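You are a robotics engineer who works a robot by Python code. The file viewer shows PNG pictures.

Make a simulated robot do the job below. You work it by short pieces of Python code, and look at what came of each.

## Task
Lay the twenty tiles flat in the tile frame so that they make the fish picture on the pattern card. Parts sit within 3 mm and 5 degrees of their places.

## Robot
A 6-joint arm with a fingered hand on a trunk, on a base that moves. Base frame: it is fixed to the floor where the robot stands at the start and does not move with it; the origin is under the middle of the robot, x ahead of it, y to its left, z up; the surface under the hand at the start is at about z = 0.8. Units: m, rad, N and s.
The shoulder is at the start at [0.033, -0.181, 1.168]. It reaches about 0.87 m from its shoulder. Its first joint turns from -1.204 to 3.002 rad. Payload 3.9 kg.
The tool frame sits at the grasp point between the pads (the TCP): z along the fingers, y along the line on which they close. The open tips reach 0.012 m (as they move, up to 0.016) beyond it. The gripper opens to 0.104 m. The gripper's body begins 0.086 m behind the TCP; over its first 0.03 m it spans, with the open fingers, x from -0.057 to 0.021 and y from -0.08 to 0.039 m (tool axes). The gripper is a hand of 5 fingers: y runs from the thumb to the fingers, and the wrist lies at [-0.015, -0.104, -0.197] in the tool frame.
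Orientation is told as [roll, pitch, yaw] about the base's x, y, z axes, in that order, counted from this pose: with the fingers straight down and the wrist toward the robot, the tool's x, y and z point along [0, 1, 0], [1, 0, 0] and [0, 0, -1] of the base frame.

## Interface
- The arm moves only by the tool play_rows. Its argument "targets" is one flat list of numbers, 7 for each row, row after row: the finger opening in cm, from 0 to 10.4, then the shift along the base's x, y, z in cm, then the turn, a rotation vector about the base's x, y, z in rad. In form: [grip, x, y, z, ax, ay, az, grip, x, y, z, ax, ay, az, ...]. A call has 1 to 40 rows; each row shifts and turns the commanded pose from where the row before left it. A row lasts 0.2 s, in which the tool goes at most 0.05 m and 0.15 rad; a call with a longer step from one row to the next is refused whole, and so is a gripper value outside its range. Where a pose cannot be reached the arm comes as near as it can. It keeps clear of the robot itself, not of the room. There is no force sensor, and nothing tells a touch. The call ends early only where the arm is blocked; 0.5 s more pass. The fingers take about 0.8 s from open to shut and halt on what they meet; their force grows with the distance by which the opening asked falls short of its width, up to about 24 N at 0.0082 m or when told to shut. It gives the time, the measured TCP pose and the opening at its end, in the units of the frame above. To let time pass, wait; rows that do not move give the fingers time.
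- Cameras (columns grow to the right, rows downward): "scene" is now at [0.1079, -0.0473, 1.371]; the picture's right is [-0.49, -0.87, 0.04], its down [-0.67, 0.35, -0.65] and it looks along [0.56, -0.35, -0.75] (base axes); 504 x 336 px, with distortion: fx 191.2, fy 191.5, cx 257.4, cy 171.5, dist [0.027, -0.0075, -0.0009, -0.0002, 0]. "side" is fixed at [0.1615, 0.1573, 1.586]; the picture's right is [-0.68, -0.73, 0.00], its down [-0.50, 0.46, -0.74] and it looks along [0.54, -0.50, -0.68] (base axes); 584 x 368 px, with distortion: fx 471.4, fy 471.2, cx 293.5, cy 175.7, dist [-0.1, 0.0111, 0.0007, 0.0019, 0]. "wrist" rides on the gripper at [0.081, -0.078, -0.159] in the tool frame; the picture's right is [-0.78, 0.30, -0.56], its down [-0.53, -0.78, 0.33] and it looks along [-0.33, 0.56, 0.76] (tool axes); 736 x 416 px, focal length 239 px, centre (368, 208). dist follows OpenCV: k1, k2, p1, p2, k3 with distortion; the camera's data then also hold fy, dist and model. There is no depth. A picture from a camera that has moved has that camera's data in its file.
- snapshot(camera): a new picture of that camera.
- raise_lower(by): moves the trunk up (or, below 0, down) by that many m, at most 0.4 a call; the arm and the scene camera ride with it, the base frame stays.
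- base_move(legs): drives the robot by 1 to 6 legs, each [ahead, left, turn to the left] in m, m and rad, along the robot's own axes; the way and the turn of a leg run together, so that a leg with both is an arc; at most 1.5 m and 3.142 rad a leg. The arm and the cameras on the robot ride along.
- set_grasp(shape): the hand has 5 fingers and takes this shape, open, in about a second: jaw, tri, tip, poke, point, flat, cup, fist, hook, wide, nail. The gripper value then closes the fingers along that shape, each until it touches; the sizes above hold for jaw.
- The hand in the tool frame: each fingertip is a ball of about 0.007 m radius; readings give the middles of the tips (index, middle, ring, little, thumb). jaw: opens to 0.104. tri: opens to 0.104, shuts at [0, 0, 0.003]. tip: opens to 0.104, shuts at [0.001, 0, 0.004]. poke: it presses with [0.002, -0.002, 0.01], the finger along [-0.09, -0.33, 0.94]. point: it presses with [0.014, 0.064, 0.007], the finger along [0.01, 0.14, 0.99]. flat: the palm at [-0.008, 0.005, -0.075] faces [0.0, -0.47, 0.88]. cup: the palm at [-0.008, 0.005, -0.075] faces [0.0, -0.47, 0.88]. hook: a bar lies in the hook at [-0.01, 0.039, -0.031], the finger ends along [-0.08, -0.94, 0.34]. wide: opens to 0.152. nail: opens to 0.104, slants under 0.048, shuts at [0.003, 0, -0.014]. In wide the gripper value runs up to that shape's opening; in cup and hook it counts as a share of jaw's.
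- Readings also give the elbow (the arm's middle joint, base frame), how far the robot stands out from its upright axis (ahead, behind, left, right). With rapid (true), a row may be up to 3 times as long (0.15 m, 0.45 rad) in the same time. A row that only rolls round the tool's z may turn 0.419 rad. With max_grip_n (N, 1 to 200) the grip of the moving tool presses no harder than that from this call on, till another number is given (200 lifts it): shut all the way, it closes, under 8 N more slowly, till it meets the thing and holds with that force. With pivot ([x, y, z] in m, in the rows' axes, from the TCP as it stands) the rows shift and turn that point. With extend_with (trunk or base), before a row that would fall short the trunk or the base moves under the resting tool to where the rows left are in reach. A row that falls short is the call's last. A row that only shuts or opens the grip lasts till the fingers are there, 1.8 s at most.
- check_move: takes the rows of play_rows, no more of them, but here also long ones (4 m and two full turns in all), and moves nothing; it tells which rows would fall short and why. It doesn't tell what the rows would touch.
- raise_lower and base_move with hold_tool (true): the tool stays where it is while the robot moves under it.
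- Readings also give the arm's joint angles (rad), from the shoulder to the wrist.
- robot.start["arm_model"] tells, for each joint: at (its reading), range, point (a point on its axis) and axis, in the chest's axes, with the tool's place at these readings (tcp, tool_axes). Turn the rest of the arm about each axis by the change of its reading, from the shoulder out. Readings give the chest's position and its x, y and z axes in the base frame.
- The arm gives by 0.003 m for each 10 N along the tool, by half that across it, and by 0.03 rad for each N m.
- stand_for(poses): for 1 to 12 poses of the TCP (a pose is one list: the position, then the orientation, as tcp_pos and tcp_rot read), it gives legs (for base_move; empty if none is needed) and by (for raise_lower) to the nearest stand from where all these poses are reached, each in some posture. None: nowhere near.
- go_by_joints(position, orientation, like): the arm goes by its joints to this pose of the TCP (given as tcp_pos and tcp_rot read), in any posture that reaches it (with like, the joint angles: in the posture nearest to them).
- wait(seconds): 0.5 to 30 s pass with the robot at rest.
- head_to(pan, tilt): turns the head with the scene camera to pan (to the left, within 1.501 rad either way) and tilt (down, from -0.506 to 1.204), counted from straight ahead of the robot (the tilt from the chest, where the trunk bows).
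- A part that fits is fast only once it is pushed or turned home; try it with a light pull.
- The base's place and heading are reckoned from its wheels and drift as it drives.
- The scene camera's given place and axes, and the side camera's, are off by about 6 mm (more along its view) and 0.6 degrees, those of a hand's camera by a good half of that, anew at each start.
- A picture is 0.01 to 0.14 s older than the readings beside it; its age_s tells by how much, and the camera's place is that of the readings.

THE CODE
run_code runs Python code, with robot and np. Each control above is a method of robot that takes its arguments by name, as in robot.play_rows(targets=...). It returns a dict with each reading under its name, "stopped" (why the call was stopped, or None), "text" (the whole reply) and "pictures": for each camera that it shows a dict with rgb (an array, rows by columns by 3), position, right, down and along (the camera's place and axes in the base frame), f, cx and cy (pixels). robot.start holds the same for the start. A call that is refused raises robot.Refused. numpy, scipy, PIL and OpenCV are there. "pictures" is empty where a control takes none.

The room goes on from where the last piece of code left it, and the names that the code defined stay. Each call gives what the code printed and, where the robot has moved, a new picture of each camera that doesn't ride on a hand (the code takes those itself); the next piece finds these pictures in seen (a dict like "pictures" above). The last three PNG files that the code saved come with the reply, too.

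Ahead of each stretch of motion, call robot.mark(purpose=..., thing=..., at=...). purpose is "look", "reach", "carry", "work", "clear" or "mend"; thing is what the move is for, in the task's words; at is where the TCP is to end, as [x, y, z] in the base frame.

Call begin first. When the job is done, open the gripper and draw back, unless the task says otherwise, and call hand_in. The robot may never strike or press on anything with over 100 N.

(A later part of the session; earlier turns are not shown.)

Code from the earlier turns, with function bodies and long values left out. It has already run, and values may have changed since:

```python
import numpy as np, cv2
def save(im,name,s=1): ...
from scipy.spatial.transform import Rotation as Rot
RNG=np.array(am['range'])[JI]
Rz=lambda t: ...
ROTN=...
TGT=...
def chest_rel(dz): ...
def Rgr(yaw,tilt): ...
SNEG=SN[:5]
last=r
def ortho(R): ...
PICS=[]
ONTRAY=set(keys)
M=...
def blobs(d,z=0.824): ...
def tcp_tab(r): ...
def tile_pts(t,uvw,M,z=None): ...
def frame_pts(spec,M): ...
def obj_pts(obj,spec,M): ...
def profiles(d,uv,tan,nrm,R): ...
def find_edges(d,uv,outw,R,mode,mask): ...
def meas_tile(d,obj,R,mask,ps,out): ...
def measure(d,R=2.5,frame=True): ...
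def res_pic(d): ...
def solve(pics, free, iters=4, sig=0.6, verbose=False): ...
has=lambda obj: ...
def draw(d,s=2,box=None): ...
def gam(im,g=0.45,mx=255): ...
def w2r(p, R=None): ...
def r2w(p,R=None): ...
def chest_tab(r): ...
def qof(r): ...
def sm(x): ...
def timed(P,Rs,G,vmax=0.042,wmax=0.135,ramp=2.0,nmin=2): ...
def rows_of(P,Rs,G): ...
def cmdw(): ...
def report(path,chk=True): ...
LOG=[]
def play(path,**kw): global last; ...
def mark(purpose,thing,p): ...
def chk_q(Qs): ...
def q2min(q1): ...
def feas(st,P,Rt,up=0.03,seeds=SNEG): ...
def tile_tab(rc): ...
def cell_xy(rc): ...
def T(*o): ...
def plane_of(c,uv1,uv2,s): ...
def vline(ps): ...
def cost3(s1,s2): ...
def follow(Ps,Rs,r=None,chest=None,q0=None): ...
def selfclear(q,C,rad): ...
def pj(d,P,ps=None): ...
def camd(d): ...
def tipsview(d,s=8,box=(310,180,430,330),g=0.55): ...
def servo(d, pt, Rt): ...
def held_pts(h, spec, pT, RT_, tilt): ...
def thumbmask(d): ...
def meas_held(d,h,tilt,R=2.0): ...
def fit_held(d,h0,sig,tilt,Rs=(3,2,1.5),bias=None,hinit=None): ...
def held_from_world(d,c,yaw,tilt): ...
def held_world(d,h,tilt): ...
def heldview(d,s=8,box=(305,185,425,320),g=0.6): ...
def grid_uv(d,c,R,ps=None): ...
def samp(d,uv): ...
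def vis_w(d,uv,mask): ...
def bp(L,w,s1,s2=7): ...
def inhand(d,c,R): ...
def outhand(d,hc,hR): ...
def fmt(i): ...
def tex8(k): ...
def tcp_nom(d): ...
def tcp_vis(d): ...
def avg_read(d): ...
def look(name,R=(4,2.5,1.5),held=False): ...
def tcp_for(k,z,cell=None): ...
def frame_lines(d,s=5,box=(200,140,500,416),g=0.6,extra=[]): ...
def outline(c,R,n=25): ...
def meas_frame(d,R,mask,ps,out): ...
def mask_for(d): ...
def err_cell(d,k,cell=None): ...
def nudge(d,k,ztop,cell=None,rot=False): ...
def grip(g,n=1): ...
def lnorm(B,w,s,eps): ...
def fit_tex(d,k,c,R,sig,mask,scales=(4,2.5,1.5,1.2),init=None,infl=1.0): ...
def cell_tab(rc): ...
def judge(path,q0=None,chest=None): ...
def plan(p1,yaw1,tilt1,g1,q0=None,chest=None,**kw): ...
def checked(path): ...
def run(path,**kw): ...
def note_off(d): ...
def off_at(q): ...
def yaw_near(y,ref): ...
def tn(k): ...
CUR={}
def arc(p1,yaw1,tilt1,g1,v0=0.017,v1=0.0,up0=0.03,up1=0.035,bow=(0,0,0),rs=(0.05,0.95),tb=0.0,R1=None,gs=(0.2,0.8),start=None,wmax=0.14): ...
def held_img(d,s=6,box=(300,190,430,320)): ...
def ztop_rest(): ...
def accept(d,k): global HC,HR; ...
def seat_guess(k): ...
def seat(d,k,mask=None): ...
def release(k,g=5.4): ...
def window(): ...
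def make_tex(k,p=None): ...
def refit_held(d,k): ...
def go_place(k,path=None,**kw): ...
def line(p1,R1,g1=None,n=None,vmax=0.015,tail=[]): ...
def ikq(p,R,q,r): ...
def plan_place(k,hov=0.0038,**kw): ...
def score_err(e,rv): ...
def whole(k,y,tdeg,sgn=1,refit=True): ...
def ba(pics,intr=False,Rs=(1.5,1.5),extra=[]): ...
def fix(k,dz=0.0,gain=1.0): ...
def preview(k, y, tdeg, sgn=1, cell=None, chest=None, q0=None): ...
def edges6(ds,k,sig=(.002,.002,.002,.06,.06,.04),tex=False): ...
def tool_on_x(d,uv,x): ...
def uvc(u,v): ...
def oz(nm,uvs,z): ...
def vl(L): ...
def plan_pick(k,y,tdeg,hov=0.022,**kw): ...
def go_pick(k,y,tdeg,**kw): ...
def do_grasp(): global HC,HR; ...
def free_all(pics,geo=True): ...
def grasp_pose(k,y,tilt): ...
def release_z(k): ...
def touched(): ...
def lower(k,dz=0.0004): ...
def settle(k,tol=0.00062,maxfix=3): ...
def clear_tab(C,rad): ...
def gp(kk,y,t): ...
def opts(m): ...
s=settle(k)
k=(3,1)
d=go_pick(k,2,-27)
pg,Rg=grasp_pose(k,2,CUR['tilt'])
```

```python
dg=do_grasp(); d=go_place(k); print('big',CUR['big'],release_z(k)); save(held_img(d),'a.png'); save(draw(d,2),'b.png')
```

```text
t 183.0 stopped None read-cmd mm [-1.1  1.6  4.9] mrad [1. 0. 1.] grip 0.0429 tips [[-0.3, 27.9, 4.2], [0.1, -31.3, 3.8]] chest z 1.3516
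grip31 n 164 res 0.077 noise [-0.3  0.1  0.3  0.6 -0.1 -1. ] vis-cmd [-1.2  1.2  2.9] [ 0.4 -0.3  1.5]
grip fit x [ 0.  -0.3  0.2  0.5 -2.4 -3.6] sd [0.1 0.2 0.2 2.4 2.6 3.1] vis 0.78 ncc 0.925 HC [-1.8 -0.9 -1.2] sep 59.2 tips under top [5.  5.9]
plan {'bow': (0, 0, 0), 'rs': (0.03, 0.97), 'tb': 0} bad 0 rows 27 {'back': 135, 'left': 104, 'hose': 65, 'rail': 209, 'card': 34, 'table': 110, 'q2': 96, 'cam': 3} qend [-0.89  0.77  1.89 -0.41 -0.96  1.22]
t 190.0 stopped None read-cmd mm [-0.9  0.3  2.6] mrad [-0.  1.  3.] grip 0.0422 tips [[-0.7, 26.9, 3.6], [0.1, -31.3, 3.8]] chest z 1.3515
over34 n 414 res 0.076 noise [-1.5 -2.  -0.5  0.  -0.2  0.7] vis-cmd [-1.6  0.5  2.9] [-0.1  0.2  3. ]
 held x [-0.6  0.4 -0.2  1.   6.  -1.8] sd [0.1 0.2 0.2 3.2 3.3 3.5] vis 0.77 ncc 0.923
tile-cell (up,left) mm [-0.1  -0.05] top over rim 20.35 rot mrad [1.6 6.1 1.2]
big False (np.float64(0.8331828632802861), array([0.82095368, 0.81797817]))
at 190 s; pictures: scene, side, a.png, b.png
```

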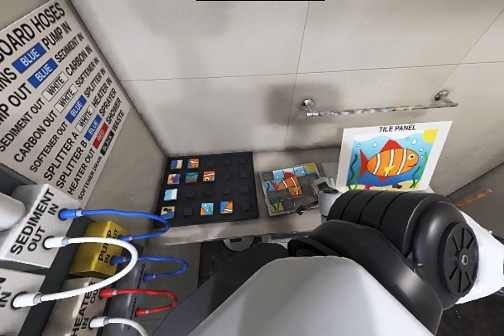

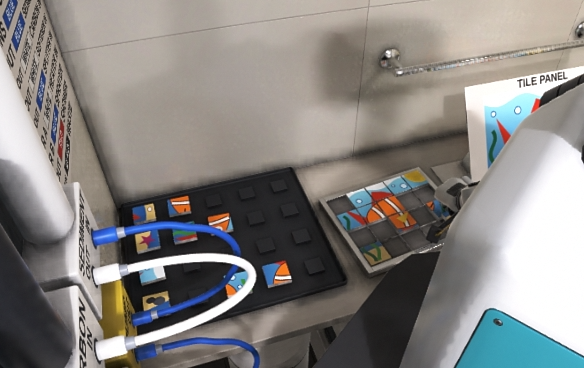

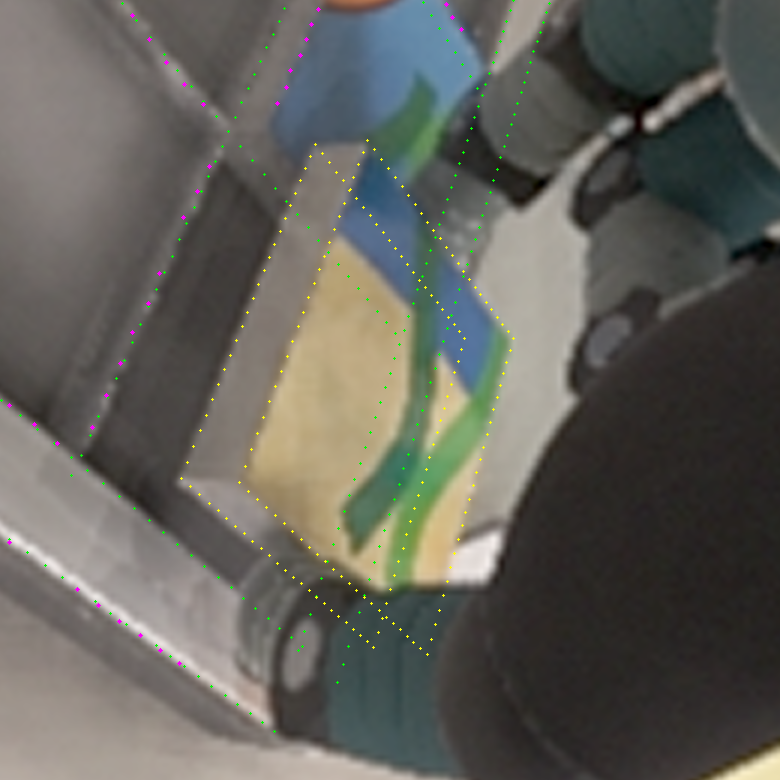

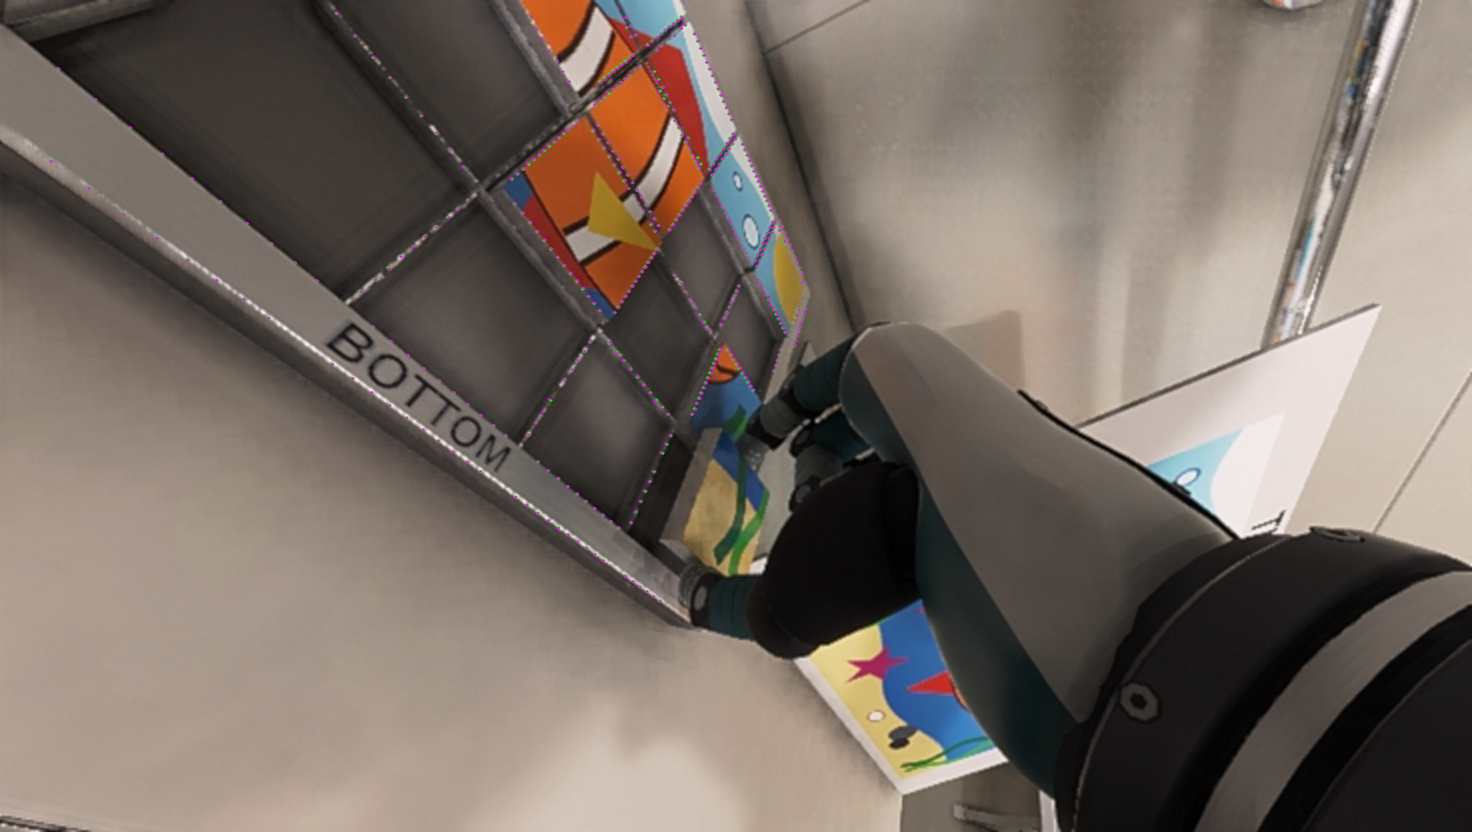

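```python
s=settle(k); print('score',s); save(held_img(CUR['at'],8),'a.png')
if s<0.00065: d=release(k)
```

```text
t 191.0 stopped None read-cmd mm [0.2 0.8 4. ] mrad [-0.  1.  3.] grip 0.0424 tips [[-0.7, 26.9, 3.6], [0.1, -31.3, 3.8]] chest z 1.3515
at34 n 410 res 0.081 noise [-1.4 -2.3 -0.7 -0.1 -0.   0.2] vis-cmd [-0.6  0.9  3.2] [-0.5 -0.5  2.3]
 held x [-0.7  0.4 -0.1  2.7  4.4 -1.9] sd [0.2 0.2 0.2 3.6 3.8 3.9] vis 0.77 ncc 0.911
tile-cell (up,left) mm [0.93 0.39] top over rim 16.04 rot mrad [2.7 3.6 0.4]
shift [-0.71 -0.39 -0.84]
t 191.7 stopped None read-cmd mm [-0.7  1.2  4.8] mrad [ 1. -3.  4.] grip 0.0421 tips [[-0.7, 26.9, 3.6], [0.1, -31.3, 3.8]] chest z 1.3515
at34+ n 411 res 0.068 noise [-1.6 -0.6 -0.4 -0.2 -0.  -0.3] vis-cmd [-1.   1.3  3.7] [-0.8 -3.2  3.3]
 held x [-0.4  0.1 -0.2  1.5  2.2 -8.6] sd [0.2 0.2 0.2 3.5 3.6 3.7] vis 0.77 ncc 0.905
tile-cell (up,left) mm [0.14 0.17] top over rim 15.54 rot mrad [ 0.6 -1.  -5.4]
score 0.00016976995687216671
t 192.9 stopped None read-cmd mm [-0.6  1.7  2.6] mrad [-0. -1.  1.] grip 0.0536 tips [[0.1, 32.5, 3.7], [0.3, -34.4, 2.1]] chest z 1.3515
rel34 n 406 res 0.083 noise [-0.6 -1.4  0.2 -0.8 -0.7  0.5] vis-cmd [-1.8  0.6  3.1] [-0.5 -2.4  1.8]
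 seat (3, 1) flat [ 0.2  0.9  0.   0.  -0.3  6.8] sd [0.1 0.1 0.1 1.  1.  2.4] vis 0.77 ncc 0.934
 seat (3, 1) free [-0.1  1.4  0.5  1.8 -4.2 10.6] sd [0.2 0.3 0.3 3.3 3.5 3.1] vis 0.77 ncc 0.935
 edges [-0.15  0.99]
at 193 s; pictures: scene, side, a.png
```

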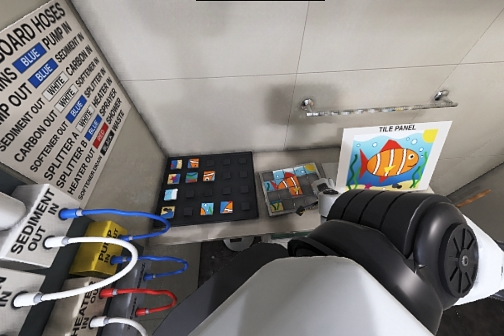

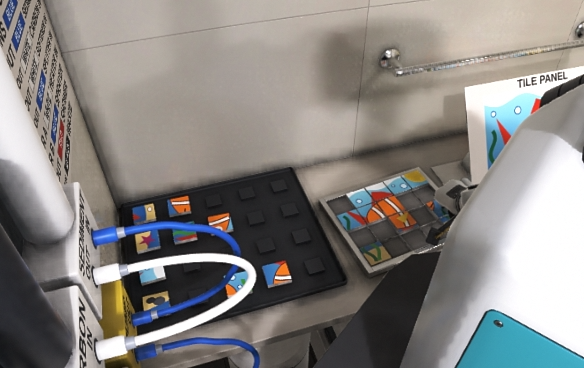

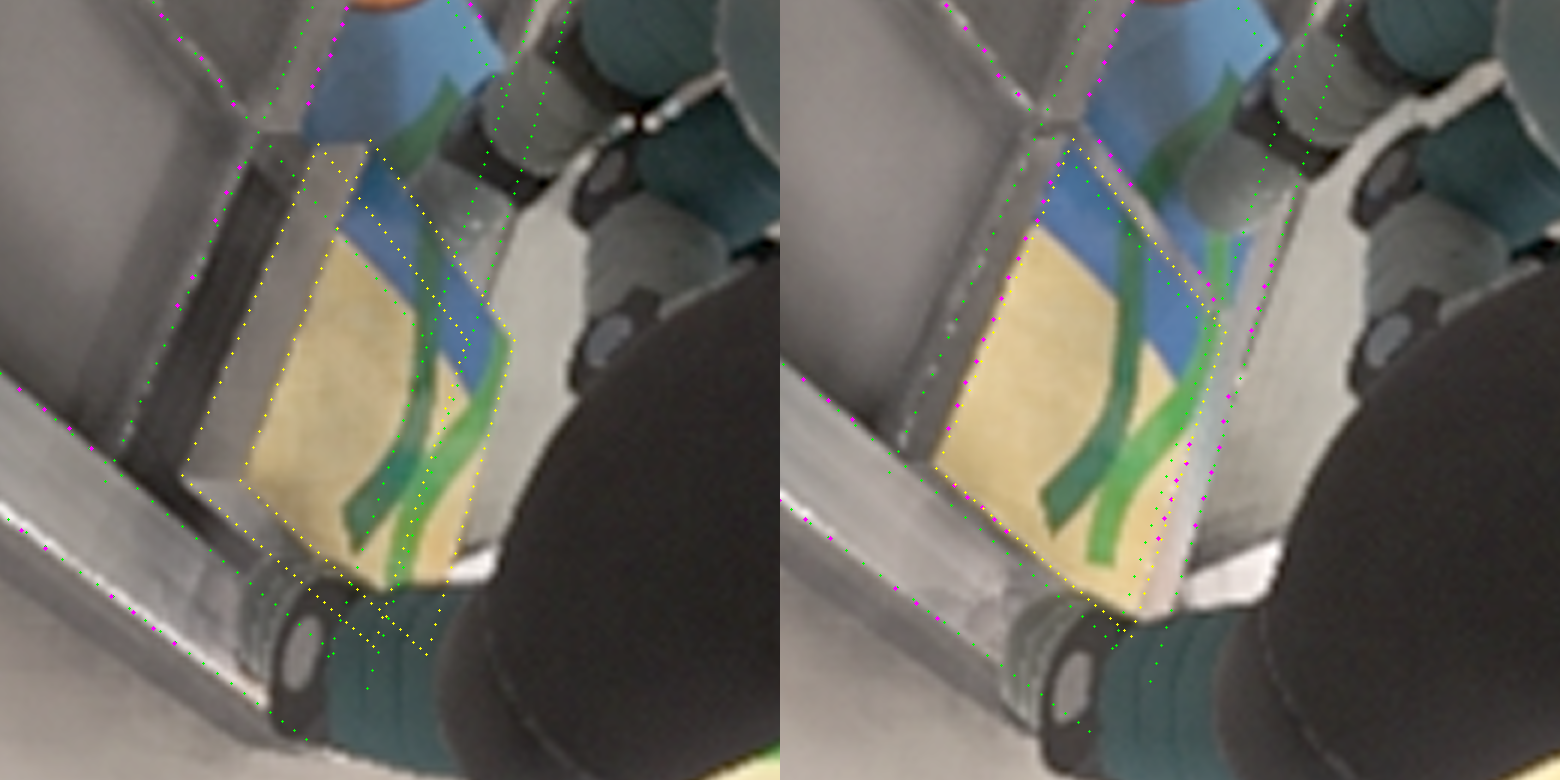

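```python
print(robot.start['stands out'], sorted({tuple(l[2]['stands out']) for l in LOG})[:12])
print(np.min([l[2]['stands out'] for l in LOG],0))
print([ (d['name'],d['kind']) for d in PICS if d['name'] is None or not d['name'].startswith(('at','grip'))])
print(robot.start['text'][:1500])
```

```text
[0.53, 0.284, 0.284, 0.567] [(0.284, 0.301, 0.29, 0.538), (0.314, 0.301, 0.29, 0.506), (0.315, 0.301, 0.29, 0.506), (0.316, 0.301, 0.29, 0.506), (0.331, 0.301, 0.29, 0.514), (0.331, 0.301, 0.29, 0.52), (0.332, 0.301, 0.29, 0.513), (0.332, 0.301, 0.29, 0.514), (0.332, 0.301, 0.29, 0.516), (0.341, 0.301, 0.29, 0.589), (0.342, 0.301, 0.29, 0.586), (0.342, 0.301, 0.29, 0.587)]
[0.284 0.301 0.29  0.284]
[('w0', 'wrist'), ('w1', 'wrist'), ('w2', 'wrist'), ('si0', 'side'), ('hover14', 'wrist'), ('lift14', 'wrist'), ('over03', 'wrist'), ('rel03', 'wrist'), ('hov13', 'wrist'), ('over02', 'wrist'), ('rel02', 'wrist'), ('hov23', 'wrist'), ('over22', 'wrist'), ('rel22', 'wrist'), ('hov22', 'wrist'), ('over12', 'wrist'), ('rel12', 'wrist'), ('hov24', 'wrist'), ('over30', 'wrist'), ('rel30', 'wrist'), ('hov34', 'wrist'), ('over01', 'wrist'), ('rel01', 'wrist'), ('hov21', 'wrist'), ('over10', 'wrist'), ('rel10', 'wrist'), ('hov04', 'wrist'), ('over04', 'wrist'), ('rel04', 'wrist'), ('hov03', 'wrist'), ('over24', 'wrist'), ('rel24', 'wrist'), ('hov02', 'wrist'), ('over11', 'wrist'), ('rel11', 'wrist'), ('hov31', 'wrist'), ('over34', 'wrist'), ('rel34', 'wrist')]
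time: 0.0
tcp_pos: [0.4545, -0.3796, 1.0643]
tcp_rot: [0.0, 0.002, 0.002]
grip_width: 0.104
shape: jaw
fingertips: [[0.0058, 0.0582, 0.0037], [-0.0109, 0.0598, 0.0045], [-0.0282, 0.0592, 0.0005], [-0.0433, 0.0572, -0.0182], [-0.0002, -0.0595, 0.0019]]
joint angles: [0.586, 1.15, 0.0, 2.218, 1.14, -1.698, 0.585]
elbow: [0.1254, -0.4825, 1.0606]
trunk travel left (down, up): [-0.275, 0.182]
robot x, y, heading: [-0.0023, 0.0017, 0.001]
stands out: [0.53, 0.284, 0.284, 0.567]
chest position: [-0.0062, -0.004, 1.1701]
chest axes: [[0.996, 0.0003, -0.0892], [0.0, 1.0, 0.0037], [0.0892, -0.0037, 0.996]]
head pan, tilt: [-0.513, 0.777]
at 193 s; pictures: none, as the robot has not moved
```

```python
import time
rem=sorted(ONTRAY); print(rem)
TF=np.radians(np.arange(-36,21,4)); nT=len(TF)
def poses_for(kk,which):
    P=[];R=[]
    for y in range(4):
        for t in TF:
            if which=='pick': p,Rr=gp(kk,y,t)
            else: p,Rr=np.r_[cell_xy(TGT[kk]),0.833],Rgr((y+ROTN[kk])*np.pi/2+M['frame'][2],t)
            P.append(p);R.append(Rr)
    return np.array(P),np.array(R)
PP={kk:poses_for(kk,'pick') for kk in rem}; PL={kk:poses_for(kk,'place') for kk in rem}
t0=time.time()
st=(0.198,-0.015,0.85,0.181)
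c,_=feas(st,np.vstack([PP[kk][0] for kk in rem]),np.concatenate([PP[kk][1] for kk in rem])); print(time.time()-t0,len(SNEG))
```

```text
[(0, 0), (0, 1), (1, 0), (1, 1), (1, 2), (2, 0), (3, 0), (3, 2), (3, 3)]
0.4686872959136963 5
at 193 s; pictures: none, as the robot has not moved
```

```python
AP=np.vstack([PP[kk][0] for kk in rem]+[PL[kk][0] for kk in rem]); AR=np.concatenate([PP[kk][1] for kk in rem]+[PL[kk][1] for kk in rem])
T5={}
t0=time.time()
for psi in (0.6,0.7,0.8,0.85,0.9,0.95,1.0,1.1,1.2,1.3,1.45):
    for dz in (0.181,0.13,0.08):
        st=(0.198,-0.015,psi,dz); T5[st]=feas(st,AP,AR)[0].reshape(2,len(rem),4,nT)
print(time.time()-t0)
def rng(m):
    out=[]
    for y in range(4):
        j=np.where(m[y]>0.002)[0]
        if len(j): out.append(f"y{y}:{int(np.degrees(TF[j[0]]).round())}..{int(np.degrees(TF[j[-1]]).round())}({int(m[y].max()*1000)})")
    return ' '.join(out)
for st,v in T5.items():
    m=np.minimum(v[0],v[1]); print(st[2:],' | '.join(f"{kk} {rng(m[i])}" for i,kk in enumerate(rem) if m[i].max()>0.002))
```

```text
23.566943883895874
(0.6, 0.181) (1, 0) y1:-24..-24(4)
(0.6, 0.13) (0, 1) y1:-24..-24(5) | (1, 0) y1:-20..-12(4) | (3, 0) y2:-36..-28(33)
(0.6, 0.08) (0, 0) y0:20..20(7) y1:-36..-24(4) | (0, 1) y1:-24..-24(5) | (1, 0) y1:-16..-8(4) | (1, 1) y1:-24..-24(58) | (3, 0) y2:-36..-36(33)
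(0.7, 0.181) (1, 0) y0:20..20(6) y1:-32..-12(4) | (1, 1) y0:-4..20(41) y1:-36..-16(80) | (3, 0) y1:16..20(5) y2:-36..-32(33) | (3, 3) y1:-16..-8(65)
(0.7, 0.13) (0, 0) y0:20..20(7) y1:-36..-28(4) | (1, 0) y1:-28..0(4) | (1, 1) y1:-36..-16(80) | (3, 0) y2:-36..-32(33) | (3, 3) y1:-16..-8(65)
(0.7, 0.08) (0, 0) y1:-36..-32(4) | (1, 0) y1:4..4(4) | (1, 1) y1:-32..-12(81) | (3, 3) y1:-16..-4(75)
(0.8, 0.181) (1, 0) y0:20..20(11) y1:-28..-4(4) | (1, 1) y0:0..20(51) y1:-36..-4(81) | (1, 2) y1:8..8(4) | (3, 0) y1:8..20(5) y2:-36..-28(33) | (3, 3) y1:-24..4(79)
(0.8, 0.13) (0, 0) y0:20..20(7) y1:-36..-28(4) | (1, 0) y1:4..4(4) | (1, 1) y1:-36..0(81) | (1, 2) y1:8..8(4) | (3, 3) y1:-20..4(79)
(0.8, 0.08) (0, 0) y1:-36..-36(4) | (1, 1) y1:-4..4(81) | (3, 3) y1:8..12(89) y2:-28..-20(94)
(0.85, 0.181) (0, 0) y1:-36..-32(4) | (1, 0) y1:-24..-4(4) | (1, 1) y0:8..20(52) y1:-36..0(81) | (1, 2) y1:8..16(19) | (3, 0) y2:-36..-32(33) | (3, 3) y1:-28..8(83)
(0.85, 0.13) (0, 0) y0:20..20(7) y1:-36..-32(4) | (1, 1) y1:-24..4(81) | (1, 2) y1:8..16(19) | (2, 0) y1:-12..-12(2) | (3, 3) y1:0..12(89)
(0.85, 0.08) (1, 1) y1:4..8(73) | (2, 0) y1:-12..-12(2) | (3, 3) y1:16..16(96) y2:-32..-20(102)
(0.9, 0.181) (0, 0) y1:-36..-24(4) | (1, 0) y1:-4..0(4) | (1, 1) y0:16..20(54) y1:-32..8(81) | (1, 2) y1:8..20(19) | (2, 0) y1:-12..-8(3) | (3, 0) y2:-36..-36(33) | (3, 3) y1:-24..12(89)
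(0.9, 0.13) (0, 0) y1:-36..-36(4) | (1, 1) y1:-4..8(81) | (1, 2) y1:16..20(15) | (2, 0) y1:-12..-8(3) | (3, 3) y1:8..16(96)
(0.9, 0.08) (1, 1) y1:12..16(43) | (2, 0) y1:-12..-4(5) | (3, 3) y2:-32..-32(87)
(0.95, 0.181) (0, 0) y0:20..20(7) y1:-36..-28(4) | (1, 0) y1:4..4(4) | (1, 1) y0:20..20(52) y1:-28..12(81) | (1, 2) y1:8..20(19) | (2, 0) y1:-12..0(5) | (3, 3) y1:-16..16(96)
(0.95, 0.13) (0, 0) y1:-36..-36(4) | (1, 1) y1:4..16(73) | (2, 0) y1:-12..0(5) | (3, 3) y1:16..20(104)
(0.95, 0.08) (1, 1) y1:20..20(14) | (2, 0) y1:-8..4(5)
(1.0, 0.181) (0, 0) y1:-36..-32(4) | (1, 1) y1:-20..16(81) | (1, 2) y1:8..20(19) | (2, 0) y1:-12..4(5) | (3, 3) y1:0..20(104) y2:-16..-4(116)
(1.0, 0.13) (1, 1) y1:12..20(43) | (2, 0) y1:-12..8(5)
(1.0, 0.08) (2, 0) y1:4..12(5) y2:-24..-24(6)
(1.1, 0.181) (1, 1) y1:4..20(73) | (1, 2) y1:16..20(15) | (2, 0) y1:-12..16(5) | (3, 3) y1:16..20(104) y2:-32..-20(110)
(1.1, 0.13) (2, 0) y1:4..20(5) y2:-16..-16(14)
(1.1, 0.08) 
(1.2, 0.181) (1, 1) y1:20..20(14) | (2, 0) y1:-12..20(5) y2:-24..-16(14) | (3, 3) y2:-36..-36(81)
(1.2, 0.13) (2, 0) y1:20..20(4)
(1.2, 0.08) 
(1.3, 0.181) (2, 0) y1:4..20(5) y2:-24..-24(6)
(1.3, 0.13) 
(1.3, 0.08) 
(1.45, 0.181) 
(1.45, 0.13) 
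(1.45, 0.08)
at 193 s; pictures: none, as the robot has not moved
```

```python
def rng2(m):
    return '; '.join(f"y{y}:"+','.join(f"{int(np.degrees(TF[j]).round())}({int(m[y,j]*1000)})" for j in range(nT) if m[y,j]>0.002) for y in range(4) if m[y].max()>0.002)
for kk in [(0,1),(3,2)]:
    i=rem.index(kk); print(kk)
    for st,v in T5.items():
        if st[3]>0.1: print(' ',st[2:],'PICK',rng(v[0,i]),'   PLACE',rng(v[1,i]))
i=rem.index((0,1))
for st in [(0.198,-0.015,p,0.181) for p in (0.6,0.7,0.8,0.9,1.0)]: print(st,'\n   pick',rng2(T5[st][0,i]),'\n   place',rng2(T5[st][1,i]))
```

```text
(0, 1)
  (0.6, 0.181) PICK y1:-36..-32(35)    PLACE y0:-8..0(28) y2:-4..20(53) y3:-36..-4(78)
  (0.6, 0.13) PICK y0:4..20(7) y1:-36..-16(35)    PLACE y1:-24..-24(5) y2:4..20(53) y3:-36..-24(78)
  (0.7, 0.181) PICK y0:12..20(7) y1:-36..-20(35)    PLACE y1:0..4(19) y2:-8..20(54) y3:-36..-16(79)
  (0.7, 0.13) PICK y0:-4..20(7) y1:-36..-8(35)    PLACE y1:0..8(31) y2:-8..20(54) y3:-36..-32(81)
  (0.8, 0.181) PICK y0:4..20(7) y1:-36..-16(35)    PLACE y1:0..16(56) y2:-20..20(55) y3:-36..-28(81)
  (0.8, 0.13) PICK y0:-4..20(7) y1:-36..-4(35)    PLACE y1:16..20(62) y2:-24..-24(55)
  (0.85, 0.181) PICK y0:0..20(7) y1:-36..-12(35)    PLACE y1:0..20(62) y2:-24..0(55) y3:-36..-32(81)
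  (0.85, 0.13) PICK y0:-4..20(7) y1:-36..-4(35)    PLACE 
  (0.9, 0.181) PICK y0:-4..20(7) y1:-36..-8(35)    PLACE y1:0..20(62) y2:-32..-16(57) y3:-36..-36(81)
  (0.9, 0.13) PICK y0:-4..20(7) y1:-36..-4(35)    PLACE 
  (0.95, 0.181) PICK y0:-4..20(7) y1:-36..-4(35)    PLACE y1:12..20(62) y2:-36..-24(57)
  (0.95, 0.13) PICK y0:-4..20(7) y1:-36..-4(35)    PLACE 
  (1.0, 0.181) PICK y0:-4..20(7) y1:-36..-4(35)    PLACE y1:20..20(62) y2:-36..-28(60)
  (1.0, 0.13) PICK y0:-4..20(7) y1:-36..-4(35)    PLACE 
  (1.1, 0.181) PICK y0:-4..20(7) y1:-36..-4(35)    PLACE 
  (1.1, 0.13) PICK y0:-4..20(7) y1:-36..-4(35)    PLACE 
  (1.2, 0.181) PICK y0:-4..20(7) y1:-36..-4(35)    PLACE 
  (1.2, 0.13) PICK y0:-4..20(7) y1:-36..-4(35)    PLACE 
  (1.3, 0.181) PICK y0:-4..20(7) y1:-36..-4(35)    PLACE 
  (1.3, 0.13) PICK y0:-4..20(7) y1:-36..-4(35)    PLACE 
  (1.45, 0.181) PICK y0:-4..20(7) y1:-36..-4(35)    PLACE 
  (1.45, 0.13) PICK y0:-4..20(7) y1:-36..-4(35)    PLACE 
(3, 2)
  (0.6, 0.181) PICK y1:8..12(103) y2:-36..-28(93)    PLACE y0:-36..-4(46) y3:-36..20(18)
  (0.6, 0.13) PICK     PLACE y0:-36..-32(46) y3:-8..20(16)
  (0.7, 0.181) PICK y1:8..16(113) y2:-36..-24(93)    PLACE y0:-36..-24(46) y3:-20..20(17)
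  (0.7, 0.13) PICK y2:-36..-32(93)    PLACE y3:-16..-4(17)
  (0.8, 0.181) PICK y1:-4..20(124) y2:-36..-20(93)    PLACE y0:-36..-32(46) y3:-28..8(20)
  (0.8, 0.13) PICK y1:-4..20(104) y2:-36..-28(93)    PLACE y3:-28..-24(20)
  (0.85, 0.181) PICK y1:-8..20(124) y2:-36..-16(93)    PLACE y0:-36..-36(46) y3:-32..-8(20)
  (0.85, 0.13) PICK y1:-8..20(107) y2:-36..-24(93)    PLACE y3:-32..-28(20)
  (0.9, 0.181) PICK y1:-12..20(124) y2:-36..-16(93)    PLACE y3:-36..-16(20)
  (0.9, 0.13) PICK y1:-12..20(114) y2:-36..-20(93)    PLACE y3:-36..-36(13)
  (0.95, 0.181) PICK y1:-16..20(124) y2:-36..-12(93)    PLACE y3:-36..-20(20)
  (0.95, 0.13) PICK y1:-16..20(124) y2:-36..-16(93)    PLACE 
  (1.0, 0.181) PICK y1:-20..20(124) y2:-36..-8(93)    PLACE y3:-36..-28(20)
  (1.0, 0.13) PICK y1:-20..20(124) y2:-36..-12(93)    PLACE 
  (1.1, 0.181) PICK y1:-28..20(124) y2:-36..0(93)    PLACE y3:-36..-36(13)
  (1.1, 0.13) PICK y1:-28..20(124) y2:-36..-4(93)    PLACE 
  (1.2, 0.181) PICK y0:16..20(26) y1:-36..20(124) y2:-36..4(93)    PLACE 
  (1.2, 0.13) PICK y0:16..20(21) y1:-36..20(124) y2:-36..4(93)    PLACE 
  (1.3, 0.181) PICK y0:12..20(35) y1:-36..20(124) y2:-36..12(93)    PLACE 
  (1.3, 0.13) PICK y0:12..20(33) y1:-36..-8(66) y2:-24..12(91)    PLACE 
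  (1.45, 0.181) PICK y0:8..20(35) y1:-36..-4(71) y2:-28..20(92)    PLACE 
  (1.45, 0.13) PICK y0:8..20(35) y1:-36..-24(58) y2:4..20(90)    PLACE 
(0.198, -0.015, 0.6, 0.181) 
   pick y1:-36(35),-32(31) 
   place y0:-8(28),-4(22),0(13); y2:-4(53),0(53),4(53),8(53),12(52),16(52),20(52); y3:-36(78),-32(77),-28(73),-24(70),-20(66),-16(63),-12(60),-8(57),-4(54)
(0.198, -0.015, 0.7, 0.181) 
   pick y0:12(7),16(7),20(7); y1:-36(35),-32(31),-28(27),-24(23),-20(19) 
   place y1:0(7),4(19); y2:-8(54),-4(53),0(53),4(53),8(53),12(52),16(52),20(52); y3:-36(79),-32(77),-28(73),-24(70),-20(66),-16(63)
(0.198, -0.015, 0.8, 0.181) 
   pick y0:4(7),8(7),12(7),16(7),20(7); y1:-36(35),-32(31),-28(27),-24(23),-20(19),-16(15) 
   place y1:0(7),4(19),8(31),12(44),16(56); y2:-20(55),-16(54),-12(54),-8(54),-4(53),0(53),4(53),8(53),12(52),16(52),20(52); y3:-36(81),-32(77),-28(73)
(0.198, -0.015, 0.9, 0.181) 
   pick y0:-4(6),0(7),4(7),8(7),12(7),16(7),20(7); y1:-36(35),-32(31),-28(27),-24(23),-20(19),-16(15),-12(12),-8(8) 
   place y1:0(7),4(19),8(31),12(44),16(56),20(62); y2:-32(57),-28(56),-24(55),-20(55),-16(54); y3:-36(81)
(0.198, -0.015, 1.0, 0.181) 
   pick y0:-4(6),0(6),4(7),8(7),12(7),16(7),20(7); y1:-36(35),-32(31),-28(27),-24(23),-20(19),-16(15),-12(12),-8(8),-4(4) 
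   place y1:20(62); y2:-36(57),-32(57),-28(60)
at 193 s; pictures: none, as the robot has not moved
```

```python
kk=(3,2); sel=[y*nT+j for y in (0,3) for j in range(nT)]
P_=np.vstack([PP[kk][0][sel],PL[kk][0][sel]]); R_=np.concatenate([PP[kk][1][sel],PL[kk][1][sel]])
T6={}
t0=time.time()
for a_ in (0.198,0.14,0.08):
  for l_ in (-0.015,-0.09,-0.17):
    for psi in (0.6,0.8,1.0,1.2,1.4,1.6):
      for dz in (0.181,0.09):
        st=(a_,l_,psi,dz); T6[st]=feas(st,P_,R_)[0].reshape(2,2,nT)
print(time.time()-t0)
def r3(m): 
    z=np.zeros((4,nT)); z[[0,3]]=m; return rng(z)
for st,v in T6.items():
    if v[0].max()>0.002: print(st,'PICK',r3(v[0]),' PLACE',r3(v[1]))
```

```text
5.44661021232605
(0.198, -0.015, 1.2, 0.181) PICK y0:16..20(26)  PLACE 
(0.198, -0.015, 1.2, 0.09) PICK y0:16..20(18)  PLACE 
(0.198, -0.015, 1.4, 0.181) PICK y0:12..20(35)  PLACE 
(0.198, -0.015, 1.4, 0.09) PICK y0:12..20(35)  PLACE 
(0.198, -0.015, 1.6, 0.181) PICK y0:8..20(36)  PLACE 
(0.198, -0.09, 1.4, 0.181) PICK y0:12..20(35)  PLACE 
(0.198, -0.09, 1.4, 0.09) PICK y0:16..20(32)  PLACE 
(0.198, -0.09, 1.6, 0.181) PICK y0:8..20(36)  PLACE 
(0.198, -0.09, 1.6, 0.09) PICK y0:8..20(36)  PLACE 
(0.198, -0.17, 1.4, 0.181) PICK y0:12..20(33)  PLACE 
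(0.198, -0.17, 1.4, 0.09) PICK y0:16..20(23)  PLACE 
(0.198, -0.17, 1.6, 0.181) PICK y0:8..20(35)  PLACE 
(0.198, -0.17, 1.6, 0.09) PICK y0:8..20(35)  PLACE 
(0.14, -0.015, 1.0, 0.181) PICK y0:20..20(11)  PLACE y3:-36..-16(20)
(0.14, -0.015, 1.0, 0.09) PICK y0:20..20(4)  PLACE 
(0.14, -0.015, 1.2, 0.181) PICK y0:16..20(31)  PLACE y3:-36..-28(20)
(0.14, -0.015, 1.2, 0.09) PICK y0:16..20(31)  PLACE 
(0.14, -0.015, 1.4, 0.181) PICK y0:8..20(36)  PLACE y3:-36..-36(13)
(0.14, -0.015, 1.4, 0.09) PICK y0:8..8(10)  PLACE 
(0.14, -0.015, 1.6, 0.181) PICK y0:8..20(36)  PLACE 
(0.14, -0.09, 1.2, 0.181) PICK y0:16..20(23)  PLACE y3:-36..-24(20)
(0.14, -0.09, 1.2, 0.09) PICK y0:16..20(17)  PLACE 
(0.14, -0.09, 1.4, 0.181) PICK y0:12..20(35)  PLACE y3:-36..-36(13)
(0.14, -0.09, 1.4, 0.09) PICK y0:12..20(35)  PLACE 
(0.14, -0.09, 1.6, 0.181) PICK y0:8..20(36)  PLACE 
(0.14, -0.17, 1.2, 0.181) PICK y0:16..16(8)  PLACE y0:-36..-36(46) y3:-36..-16(20)
(0.14, -0.17, 1.2, 0.09) PICK y0:20..20(12)  PLACE 
(0.14, -0.17, 1.4, 0.181) PICK y0:12..20(35)  PLACE y3:-36..-32(20)
(0.14, -0.17, 1.4, 0.09) PICK y0:16..20(31)  PLACE 
(0.14, -0.17, 1.6, 0.181) PICK y0:8..20(36)  PLACE 
(0.14, -0.17, 1.6, 0.09) PICK y0:8..20(36)  PLACE 
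(0.08, -0.015, 1.0, 0.181) PICK y0:20..20(13)  PLACE y3:-20..4(17)
(0.08, -0.015, 1.0, 0.09) PICK y0:20..20(11)  PLACE y3:-36..-28(20)
(0.08, -0.015, 1.2, 0.181) PICK y0:12..20(34)  PLACE y3:-24..-16(18)
(0.08, -0.015, 1.2, 0.09) PICK y0:12..20(35)  PLACE y3:-36..-36(13)
(0.08, -0.015, 1.4, 0.181) PICK y0:8..20(36)  PLACE y3:-24..-24(18)
(0.08, -0.015, 1.6, 0.181) PICK y0:8..8(10) y3:-20..-20(48)  PLACE 
(0.08, -0.015, 1.6, 0.09) PICK y3:-32..-28(49)  PLACE 
(0.08, -0.09, 1.0, 0.181) PICK y0:20..20(10)  PLACE y0:-36..-28(46) y3:-24..16(18)
(0.08, -0.09, 1.0, 0.09) PICK y0:20..20(3)  PLACE y3:-24..-20(18)
(0.08, -0.09, 1.2, 0.181) PICK y0:16..20(25)  PLACE y3:-28..-12(20)
(0.08, -0.09, 1.2, 0.09) PICK y0:16..20(24)  PLACE y3:-36..-36(13)
(0.08, -0.09, 1.4, 0.181) PICK y0:12..20(35)  PLACE y3:-28..-24(20)
(0.08, -0.09, 1.4, 0.09) PICK y0:8..20(36)  PLACE 
(0.08, -0.09, 1.6, 0.181) PICK y0:8..20(36)  PLACE y3:-28..-28(20)
(0.08, -0.17, 1.0, 0.181) PICK y0:20..20(13)  PLACE y0:-36..-12(46) y3:-24..20(18)
(0.08, -0.17, 1.0, 0.09) PICK y0:20..20(3)  PLACE y3:-12..-8(16)
(0.08, -0.17, 1.2, 0.181) PICK y0:16..20(21)  PLACE y0:-36..-36(46) y3:-28..0(20)
(0.08, -0.17, 1.2, 0.09) PICK y0:20..20(15)  PLACE y3:-32..-32(20)
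(0.08, -0.17, 1.4, 0.181) PICK y0:12..20(35)  PLACE y3:-32..-20(20)
(0.08, -0.17, 1.4, 0.09) PICK y0:12..20(35)  PLACE 
(0.08, -0.17, 1.6, 0.181) PICK y0:8..20(36)  PLACE y3:-32..-28(20)
(0.08, -0.17, 1.6, 0.09) PICK y0:8..8(10)  PLACE
at 193 s; pictures: none, as the robot has not moved
```

```python
TF=np.radians(np.arange(-38,22,2)); nT=len(TF)
PP={kk:poses_for(kk,'pick') for kk in rem}; PL={kk:poses_for(kk,'place') for kk in rem}
AP=np.vstack([PP[kk][0] for kk in rem]+[PL[kk][0] for kk in rem]); AR=np.concatenate([PP[kk][1] for kk in rem]+[PL[kk][1] for kk in rem])
T7={}
for a_,l_ in ((0.198,-0.015),):
  for psi in (0.82,0.85,0.87,0.89,0.91,0.93):
    for dz in (0.181,0.165):
        st=(a_,l_,psi,dz); T7[st]=v=feas(st,AP,AR)[0].reshape(2,len(rem),4,nT)
        m=np.minimum(v[0],v[1]); print(st,' | '.join(f"{kk} {rng(m[i])}" for i,kk in enumerate(rem) if m[i].max()>0.002), '|| 01 pick',rng(v[0,1]))
st=(0.198,-0.015,0.89,0.181)
for i,kk in enumerate(rem): print(kk,'PICK',rng(T7[st][0,i]),'  PLACE',rng(T7[st][1,i]))
print(RNG, chest_tab(last), chest_rel(0.181))
```

```text
(0.198, -0.015, 0.82, 0.181) (0, 0) y1:-38..-36(4) | (1, 0) y0:20..20(11) y1:-26..-4(4) | (1, 1) y0:4..20(52) y1:-36..-2(81) | (1, 2) y1:8..12(19) | (3, 0) y1:6..20(5) y2:-38..-30(35) | (3, 3) y1:-26..6(81) || 01 pick y0:2..20(7) y1:-38..-12(37)
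(0.198, -0.015, 0.82, 0.165) (0, 0) y1:-38..-26(4) | (1, 0) y1:-16..0(4) | (1, 1) y0:12..20(52) y1:-36..0(81) | (1, 2) y1:8..12(19) | (3, 0) y2:-38..-34(35) | (3, 3) y1:-26..6(81) || 01 pick y0:-4..20(7) y1:-38..-8(37)
(0.198, -0.015, 0.85, 0.181) (0, 0) y1:-38..-30(4) | (1, 0) y1:-24..-2(4) | (1, 1) y0:8..20(52) y1:-36..2(81) | (1, 2) y1:8..16(19) | (3, 0) y2:-38..-32(35) | (3, 3) y1:-28..8(83) || 01 pick y0:-2..20(7) y1:-38..-10(37)
(0.198, -0.015, 0.85, 0.165) (0, 0) y0:18..20(7) y1:-38..-24(4) | (1, 0) y1:-4..2(4) | (1, 1) y0:16..20(52) y1:-34..2(81) | (1, 2) y1:8..16(19) | (3, 0) y2:-38..-36(35) | (3, 3) y1:-26..10(86) || 01 pick y0:-6..20(7) y1:-38..-6(37)
(0.198, -0.015, 0.87, 0.181) (0, 0) y1:-38..-28(4) | (1, 0) y1:-18..0(4) | (1, 1) y0:12..20(55) y1:-34..4(81) | (1, 2) y1:8..18(19) | (2, 0) y1:-12..-12(2) | (3, 0) y2:-38..-34(35) | (3, 3) y1:-26..10(86) || 01 pick y0:-2..20(7) y1:-38..-10(37)
(0.198, -0.015, 0.87, 0.165) (0, 0) y0:18..20(7) y1:-38..-26(4) | (1, 0) y1:0..4(4) | (1, 1) y0:18..20(54) y1:-34..4(81) | (1, 2) y1:8..18(19) | (2, 0) y1:-12..-10(2) | (3, 0) y2:-38..-36(35) | (3, 3) y1:-24..12(89) || 01 pick y0:-6..20(7) y1:-38..-6(37)
(0.198, -0.015, 0.89, 0.181) (0, 0) y1:-38..-26(4) | (1, 0) y1:-10..0(4) | (1, 1) y0:14..20(57) y1:-34..6(81) | (1, 2) y1:8..20(19) | (2, 0) y1:-12..-8(3) | (3, 0) y2:-38..-36(35) | (3, 3) y1:-24..12(89) || 01 pick y0:-4..20(7) y1:-38..-8(37)
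(0.198, -0.015, 0.89, 0.165) (0, 0) y0:18..20(7) y1:-38..-26(4) | (1, 0) y1:2..4(4) | (1, 1) y0:20..20(52) y1:-32..6(81) | (1, 2) y1:8..20(19) | (2, 0) y1:-12..-8(3) | (3, 0) y2:-38..-38(35) | (3, 3) y1:-20..14(92) || 01 pick y0:-6..20(7) y1:-38..-4(37)
(0.198, -0.015, 0.91, 0.181) (0, 0) y0:20..20(7) y1:-38..-24(4) | (1, 0) y1:-4..2(4) | (1, 1) y0:16..20(58) y1:-32..8(81) | (1, 2) y1:8..20(19) | (2, 0) y1:-12..-6(4) | (3, 0) y2:-38..-36(35) | (3, 3) y1:-22..14(92) || 01 pick y0:-6..20(7) y1:-38..-6(37)
(0.198, -0.015, 0.91, 0.165) (0, 0) y0:18..20(7) y1:-38..-28(4) | (1, 0) y1:6..6(4) | (1, 1) y1:-28..8(81) | (1, 2) y1:8..20(19) | (2, 0) y1:-12..-6(4) | (3, 3) y1:-12..16(96) || 01 pick y0:-6..20(7) y1:-38..-4(37)
(0.198, -0.015, 0.93, 0.181) (0, 0) y0:18..20(7) y1:-38..-26(4) | (1, 0) y1:0..4(4) | (1, 1) y0:18..20(58) y1:-30..10(81) | (1, 2) y1:8..20(19) | (2, 0) y1:-12..-2(5) | (3, 0) y2:-38..-38(35) | (3, 3) y1:-20..16(96) || 01 pick y0:-6..20(7) y1:-38..-6(37)
(0.198, -0.015, 0.93, 0.165) (0, 0) y1:-38..-30(4) | (1, 1) y1:-26..10(81) | (1, 2) y1:8..20(19) | (2, 0) y1:-12..-2(5) | (3, 3) y1:-4..18(100) || 01 pick y0:-6..20(7) y1:-38..-4(37)
(0, 0) PICK y1:-38..-26(4)   PLACE y0:-18..20(107) y1:-38..-24(112) y3:6..20(121)
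(0, 1) PICK y0:-4..20(7) y1:-38..-8(37)   PLACE y1:-2..20(62) y2:-30..-12(56) y3:-38..-32(83)
(1, 0) PICK y0:18..20(11) y1:-38..0(4)   PLACE y1:-10..16(137) y2:6..20(128) y3:-38..-10(124)
(1, 1) PICK y0:-8..20(62) y1:-38..14(81)   PLACE y0:14..20(71) y1:-34..6(111) y2:12..20(117) y3:-38..8(120)
(1, 2) PICK y0:-38..20(86) y1:-38..20(115) y3:14..20(27)   PLACE y1:8..20(19) y2:-26..2(67) y3:-38..-30(89)
(2, 0) PICK y1:-26..20(5)   PLACE y0:-10..8(62) y1:-12..-8(3) y2:4..20(109) y3:-38..20(112)
(3, 0) PICK y1:0..20(5) y2:-38..-12(35)   PLACE y0:16..20(73) y1:-34..-22(52) y2:-38..-36(88)
(3, 2) PICK y1:-12..20(124) y2:-38..-14(93)   PLACE y0:-38..-38(47) y3:-36..-14(20)
(3, 3) PICK y1:-32..20(145) y2:-38..-10(128)   PLACE y0:18..20(44) y1:-24..12(89) y2:4..20(131) y3:-38..-8(120)
[[-1.15192  2.96706]
 [-0.40143  2.56563]
 [ 0.03491  2.51327]
 [-2.86234  2.86234]
 [-2.00713  2.00713]
 [-3.00197  3.00197]] (array([ 0.17364935, -0.0369649 ,  1.3515    ]), array([[ 0.82827611, -0.56031989,  0.00054593],
       [ 0.56031795,  0.82826973, -0.00361255],
       [ 0.00157201,  0.00329808,  0.99999333]])) (array([-0.0272, -0.0057,  1.3511]), array([[ 1.        , -0.        ,  0.        ],
       [ 0.        ,  0.99999388,  0.00349999],
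       [-0.        , -0.00349999,  0.99999388]]))
at 193 s; pictures: none, as the robot has not moved
```

```python
def chest_st(st):
    a,l,psi,dz=st; Rb=Rz(psi); p0,R0=chest_rel(dz); return np.array([a,l,0])+Rb@p0,Rb@R0
def pv(kk,y,t,psi,dz=0.181,a=0.198,l=-0.015):
    CUR['wall']=int((kk[0]==0 and y==0) or (kk[1]==0 and y==1)); print(psi,end=' '); preview(kk,y,t,chest=chest_st((a,l,psi,dz))); CUR['wall']=0
for psi in (0.88,1.0,1.1,1.2):
    for t in (-10,0,10): pv((2,0),1,t,psi)
for psi in (1.05,1.1,1.15,1.2):
    for t in (-14,-18,-22): pv((2,0),2,t,psi)
for psi in (0.8,0.88,0.95):
    pv((0,0),1,-28,psi); pv((0,0),0,20,psi); pv((1,0),1,-4,psi); pv((1,0),0,20,psi); pv((3,0),2,-30,psi); pv((3,0),2,-34,psi); pv((1,2),1,12,psi); pv((0,1),0,-4,psi)
pv((0,1),0,-4,0.6)
```

```text
0.88 (2, 0) 1 -10 q[ 0.38 -0.01  1.23  0.39 -1.01 -0.9 ] env left 6 q2 0.14 cam 28 | q[ 0.18  0.76  1.09  1.19 -1.93 -2.72] env back 3 q2 0.85 cam 86
0.88 (2, 0) 1 0 q[ 0.48  0.05  1.11  0.56 -1.11 -0.88] env left 5 q2 0.23 cam 23 | --
0.88 (2, 0) 1 10 q[ 0.6   0.1   0.91  0.73 -1.17 -0.9 ] env left 5 q2 0.32 cam 20 | --
1.0 (2, 0) 1 -10 q[ 0.28  0.11  1.35  0.44 -1.   -0.78] env left 6 q2 0.24 cam 26 | q[-0.08  0.94  1.19  1.48 -1.75 -2.66] env back 3 q2 0.90 cam 85
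1.0 (2, 0) 1 0 q[ 0.36  0.18  1.25  0.63 -1.1  -0.78] env left 5 q2 0.32 cam 21 | q[-0.01  0.87  1.21  1.28 -1.86 -2.52] env back 7 q2 0.83 cam 83
1.0 (2, 0) 1 10 q[ 0.46  0.23  1.08  0.81 -1.17 -0.8 ] env left 5 q2 0.40 cam 18 | q[ 0.08  0.77  1.17  1.05 -1.98 -2.44] env back 11 q2 0.76 cam 82
1.1 (2, 0) 1 -10 q[ 0.19  0.23  1.44  0.49 -0.97 -0.68] env left 6 q2 0.33 cam 25 | q[-0.34  1.09  1.23  1.73 -1.57 -2.67] env back 3 q2 1.04 cam 85
1.1 (2, 0) 1 0 q[ 0.26  0.29  1.35  0.7  -1.06 -0.68] env left 5 q2 0.41 cam 22 | q[-0.25  1.02  1.27  1.53 -1.68 -2.49] env back 7 q2 0.98 cam 83
1.1 (2, 0) 1 10 q[ 0.35  0.34  1.21  0.9  -1.14 -0.71] env left 5 q2 0.48 cam 18 | q[-0.14  0.92  1.25  1.31 -1.84 -2.37] env back 11 q2 0.88 cam 81
1.2 (2, 0) 1 -10 q[ 0.08  0.34  1.52  0.53 -0.92 -0.55] env left 6 q2 0.34 cam 19 | q[-0.61  1.22  1.24  2.   -1.37 -2.75] env back 3 q2 1.17 cam 86
1.2 (2, 0) 1 0 q[ 0.14  0.42  1.44  0.77 -1.   -0.57] env left 5 q2 0.47 cam 20 | q[-0.53  1.17  1.3   1.79 -1.46 -2.52] env back 7 q2 1.12 cam 83
1.2 (2, 0) 1 10 q[ 0.22  0.47  1.31  0.99 -1.07 -0.62] env left 5 q2 0.58 cam 21 | q[-0.4   1.08  1.31  1.56 -1.64 -2.34] env back 11 q2 1.03 cam 81
1.05 (2, 0) 2 -14 -- | q[-0.16  0.71  1.48  0.47 -1.98  2.34] env back 28 q2 0.66 cam 80
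1.05 (2, 0) 2 -18 -- | --
1.05 (2, 0) 2 -22 -- | --
1.1 (2, 0) 2 -14 -- | q[-0.26  0.79  1.53  0.61 -1.93  2.44] env back 29 q2 0.75 cam 82
1.1 (2, 0) 2 -18 -- | q[-0.21  0.78  1.46  0.62 -1.97  2.36] env back 19 q2 0.74 cam 81
1.1 (2, 0) 2 -22 -- | --
1.15 (2, 0) 2 -14 -- | q[-0.38  0.88  1.57  0.75 -1.86  2.54] env back 28 q2 0.83 cam 83
1.15 (2, 0) 2 -18 -- | q[-0.33  0.87  1.51  0.76 -1.9   2.46] env back 19 q2 0.82 cam 82
1.15 (2, 0) 2 -22 q[ 0.77  0.37  0.5   0.98 -1.62 -2.58] env left 20 q2 0.62 cam 84 | q[-0.27  0.85  1.43  0.76 -1.94  2.37] env back 10 q2 0.80 cam 81
1.2 (2, 0) 2 -14 -- | q[-0.51  0.98  1.61  0.88 -1.76  2.63] env back 29 q2 0.93 cam 84
1.2 (2, 0) 2 -18 q[ 0.73  0.4   0.56  0.98 -1.65 -2.49] env left 16 q2 0.65 cam 83 | q[-0.45  0.96  1.55  0.9  -1.81  2.54] env back 19 q2 0.91 cam 83
1.2 (2, 0) 2 -22 q[ 0.64  0.43  0.69  1.07 -1.64 -2.49] env left 20 q2 0.66 cam 83 | q[-0.39  0.93  1.48  0.9  -1.86  2.45] env back 10 q2 0.88 cam 82
0.8 (0, 0) 1 -28 -- | q[-0.82  0.44  1.97 -0.53 -1.16  1.09] env table 103 q2 0.39 cam 46
0.8 (0, 0) 0 20 -- | q[-0.7   0.37  1.97 -0.35 -1.59  2.63] env table 106 q2 0.32 cam 84
0.8 (1, 0) 1 -4 q[ 0.92  0.06  0.32  0.68 -0.82 -1.21] env left 5 q2 0.35 cam 50 | q[-0.43  0.94  1.79  1.41 -1.66 -2.34] env card 97 q2 0.89 cam 81
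0.8 (1, 0) 0 20 q[ 0.54 -0.12  0.74 -0.6  -0.67  1.29] env left 12 q2 0.08 cam 54 | q[-0.73  1.24  1.64  2.17 -0.85 -1.35] env card 63 q2 1.19 cam 55
0.8 (3, 0) 2 -30 q[ 0.66 -0.03  0.79  0.79 -1.61 -2.52] env left 28 q2 0.20 cam 83 | q[-0.95  0.61  1.93 -0.5  -1.12  1.27] env card 81 q2 0.56 cam 54
0.8 (3, 0) 2 -34 q[ 0.62 -0.01  0.84  0.85 -1.6  -2.56] env left 32 q2 0.21 cam 84 | q[-0.89  0.54  1.91 -0.54 -1.17  1.18] env card 85 q2 0.49 cam 51
0.8 (1, 2) 1 12 q[ 0.57  0.34  0.88  0.97 -1.27 -1.02] env back 45 q2 0.55 cam 19 | q[-0.02  0.81  1.22  0.96 -1.98 -2.64] env rail 26 q2 0.77 cam 85
0.8 (0, 1) 0 -4 -- | --
0.88 (0, 0) 1 -28 q[ 0.81  0.12  0.44  0.53 -0.49 -1.28] env left 4 q2 0.38 cam 55 | q[-0.91  0.49  1.98 -0.53 -1.18  1.23] env table 105 q2 0.44 cam 53
0.88 (0, 0) 0 20 -- | q[-0.8   0.42  2.   -0.28 -1.59  2.76] env card 107 q2 0.37 cam 86
0.88 (1, 0) 1 -4 q[ 0.72  0.13  0.69  0.65 -0.94 -1.05] env left 5 q2 0.37 cam 37 | q[-0.63  1.12  1.82  1.57 -1.42 -2.34] env card 97 q2 1.07 cam 80
0.88 (1, 0) 0 20 q[ 0.47 -0.05  0.86 -0.54 -0.72  1.29] env left 12 q2 0.12 cam 54 | q[-0.92  1.37  1.6   2.5  -0.73 -1.58] env card 63 q2 1.32 cam 63
0.88 (3, 0) 2 -30 q[ 0.57  0.05  0.94  0.86 -1.63 -2.45] env left 28 q2 0.26 cam 82 | q[-1.05  0.64  1.94 -0.5  -1.13  1.42] env card 81 q2 0.59 cam 58
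0.88 (3, 0) 2 -34 q[ 0.53  0.07  0.99  0.92 -1.61 -2.49] env left 32 q2 0.26 cam 83 | q[-0.99  0.58  1.92 -0.53 -1.19  1.31] env card 85 q2 0.53 cam 55
0.88 (1, 2) 1 12 q[ 0.45  0.44  1.    1.06 -1.25 -0.95] env back 45 q2 0.60 cam 18 | q[-0.21  0.93  1.28  1.18 -1.85 -2.56] env rail 26 q2 0.89 cam 84
0.88 (0, 1) 0 -4 q[ 0.78  0.05  0.32 -0.72 -0.83  1.29] env back 7 q2 0.31 cam 54 | --
0.95 (0, 0) 1 -28 q[ 0.67  0.18  0.66  0.49 -0.56 -1.15] env left 4 q2 0.42 cam 51 | q[-1.    0.52  1.99 -0.52 -1.2   1.35] env table 107 q2 0.47 cam 56
0.95 (0, 0) 0 20 q[ 0.69  0.11  0.46 -0.49 -0.52  1.37] env back 7 q2 0.35 cam 57 | q[-0.88  0.47  2.02 -0.23 -1.59  2.88] env card 107 q2 0.42 cam 87
0.95 (1, 0) 1 -4 q[ 0.62  0.2   0.84  0.68 -0.97 -0.97] env left 5 q2 0.43 cam 33 | q[-0.83  1.29  1.84  1.74 -1.16 -2.37] env card 97 q2 1.24 cam 81
0.95 (1, 0) 0 20 q[ 0.42  0.01  0.95 -0.48 -0.76  1.3 ] env left 12 q2 0.17 cam 55 | q[-1.07  1.44  1.55  2.82 -0.69 -1.82] env card 63 q2 1.39 cam 70
0.95 (3, 0) 2 -30 q[ 0.5   0.12  1.05  0.93 -1.63 -2.4 ] env left 28 q2 0.30 cam 82 | q[-1.13  0.66  1.94 -0.5  -1.14  1.53] env card 81 q2 0.61 cam 61
0.95 (3, 0) 2 -34 q[ 0.46  0.14  1.09  1.   -1.6  -2.44] env left 32 q2 0.31 cam 82 | q[-1.07  0.6   1.92 -0.52 -1.2   1.43] env card 85 q2 0.55 cam 58
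0.95 (1, 2) 1 12 q[ 0.35  0.52  1.09  1.14 -1.21 -0.89] env back 45 q2 0.66 cam 18 | q[-0.39  1.04  1.33  1.36 -1.71 -2.51] env rail 26 q2 0.99 cam 83
0.95 (0, 1) 0 -4 q[ 0.67  0.11  0.53 -0.62 -0.91  1.22] env back 7 q2 0.35 cam 52 | --
0.6 (0, 1) 0 -4 -- | q[-0.6   1.23  1.53  2.1  -0.79 -1.71] env card 22 q2 1.18 cam 67
at 193 s; pictures: none, as the robot has not moved
```

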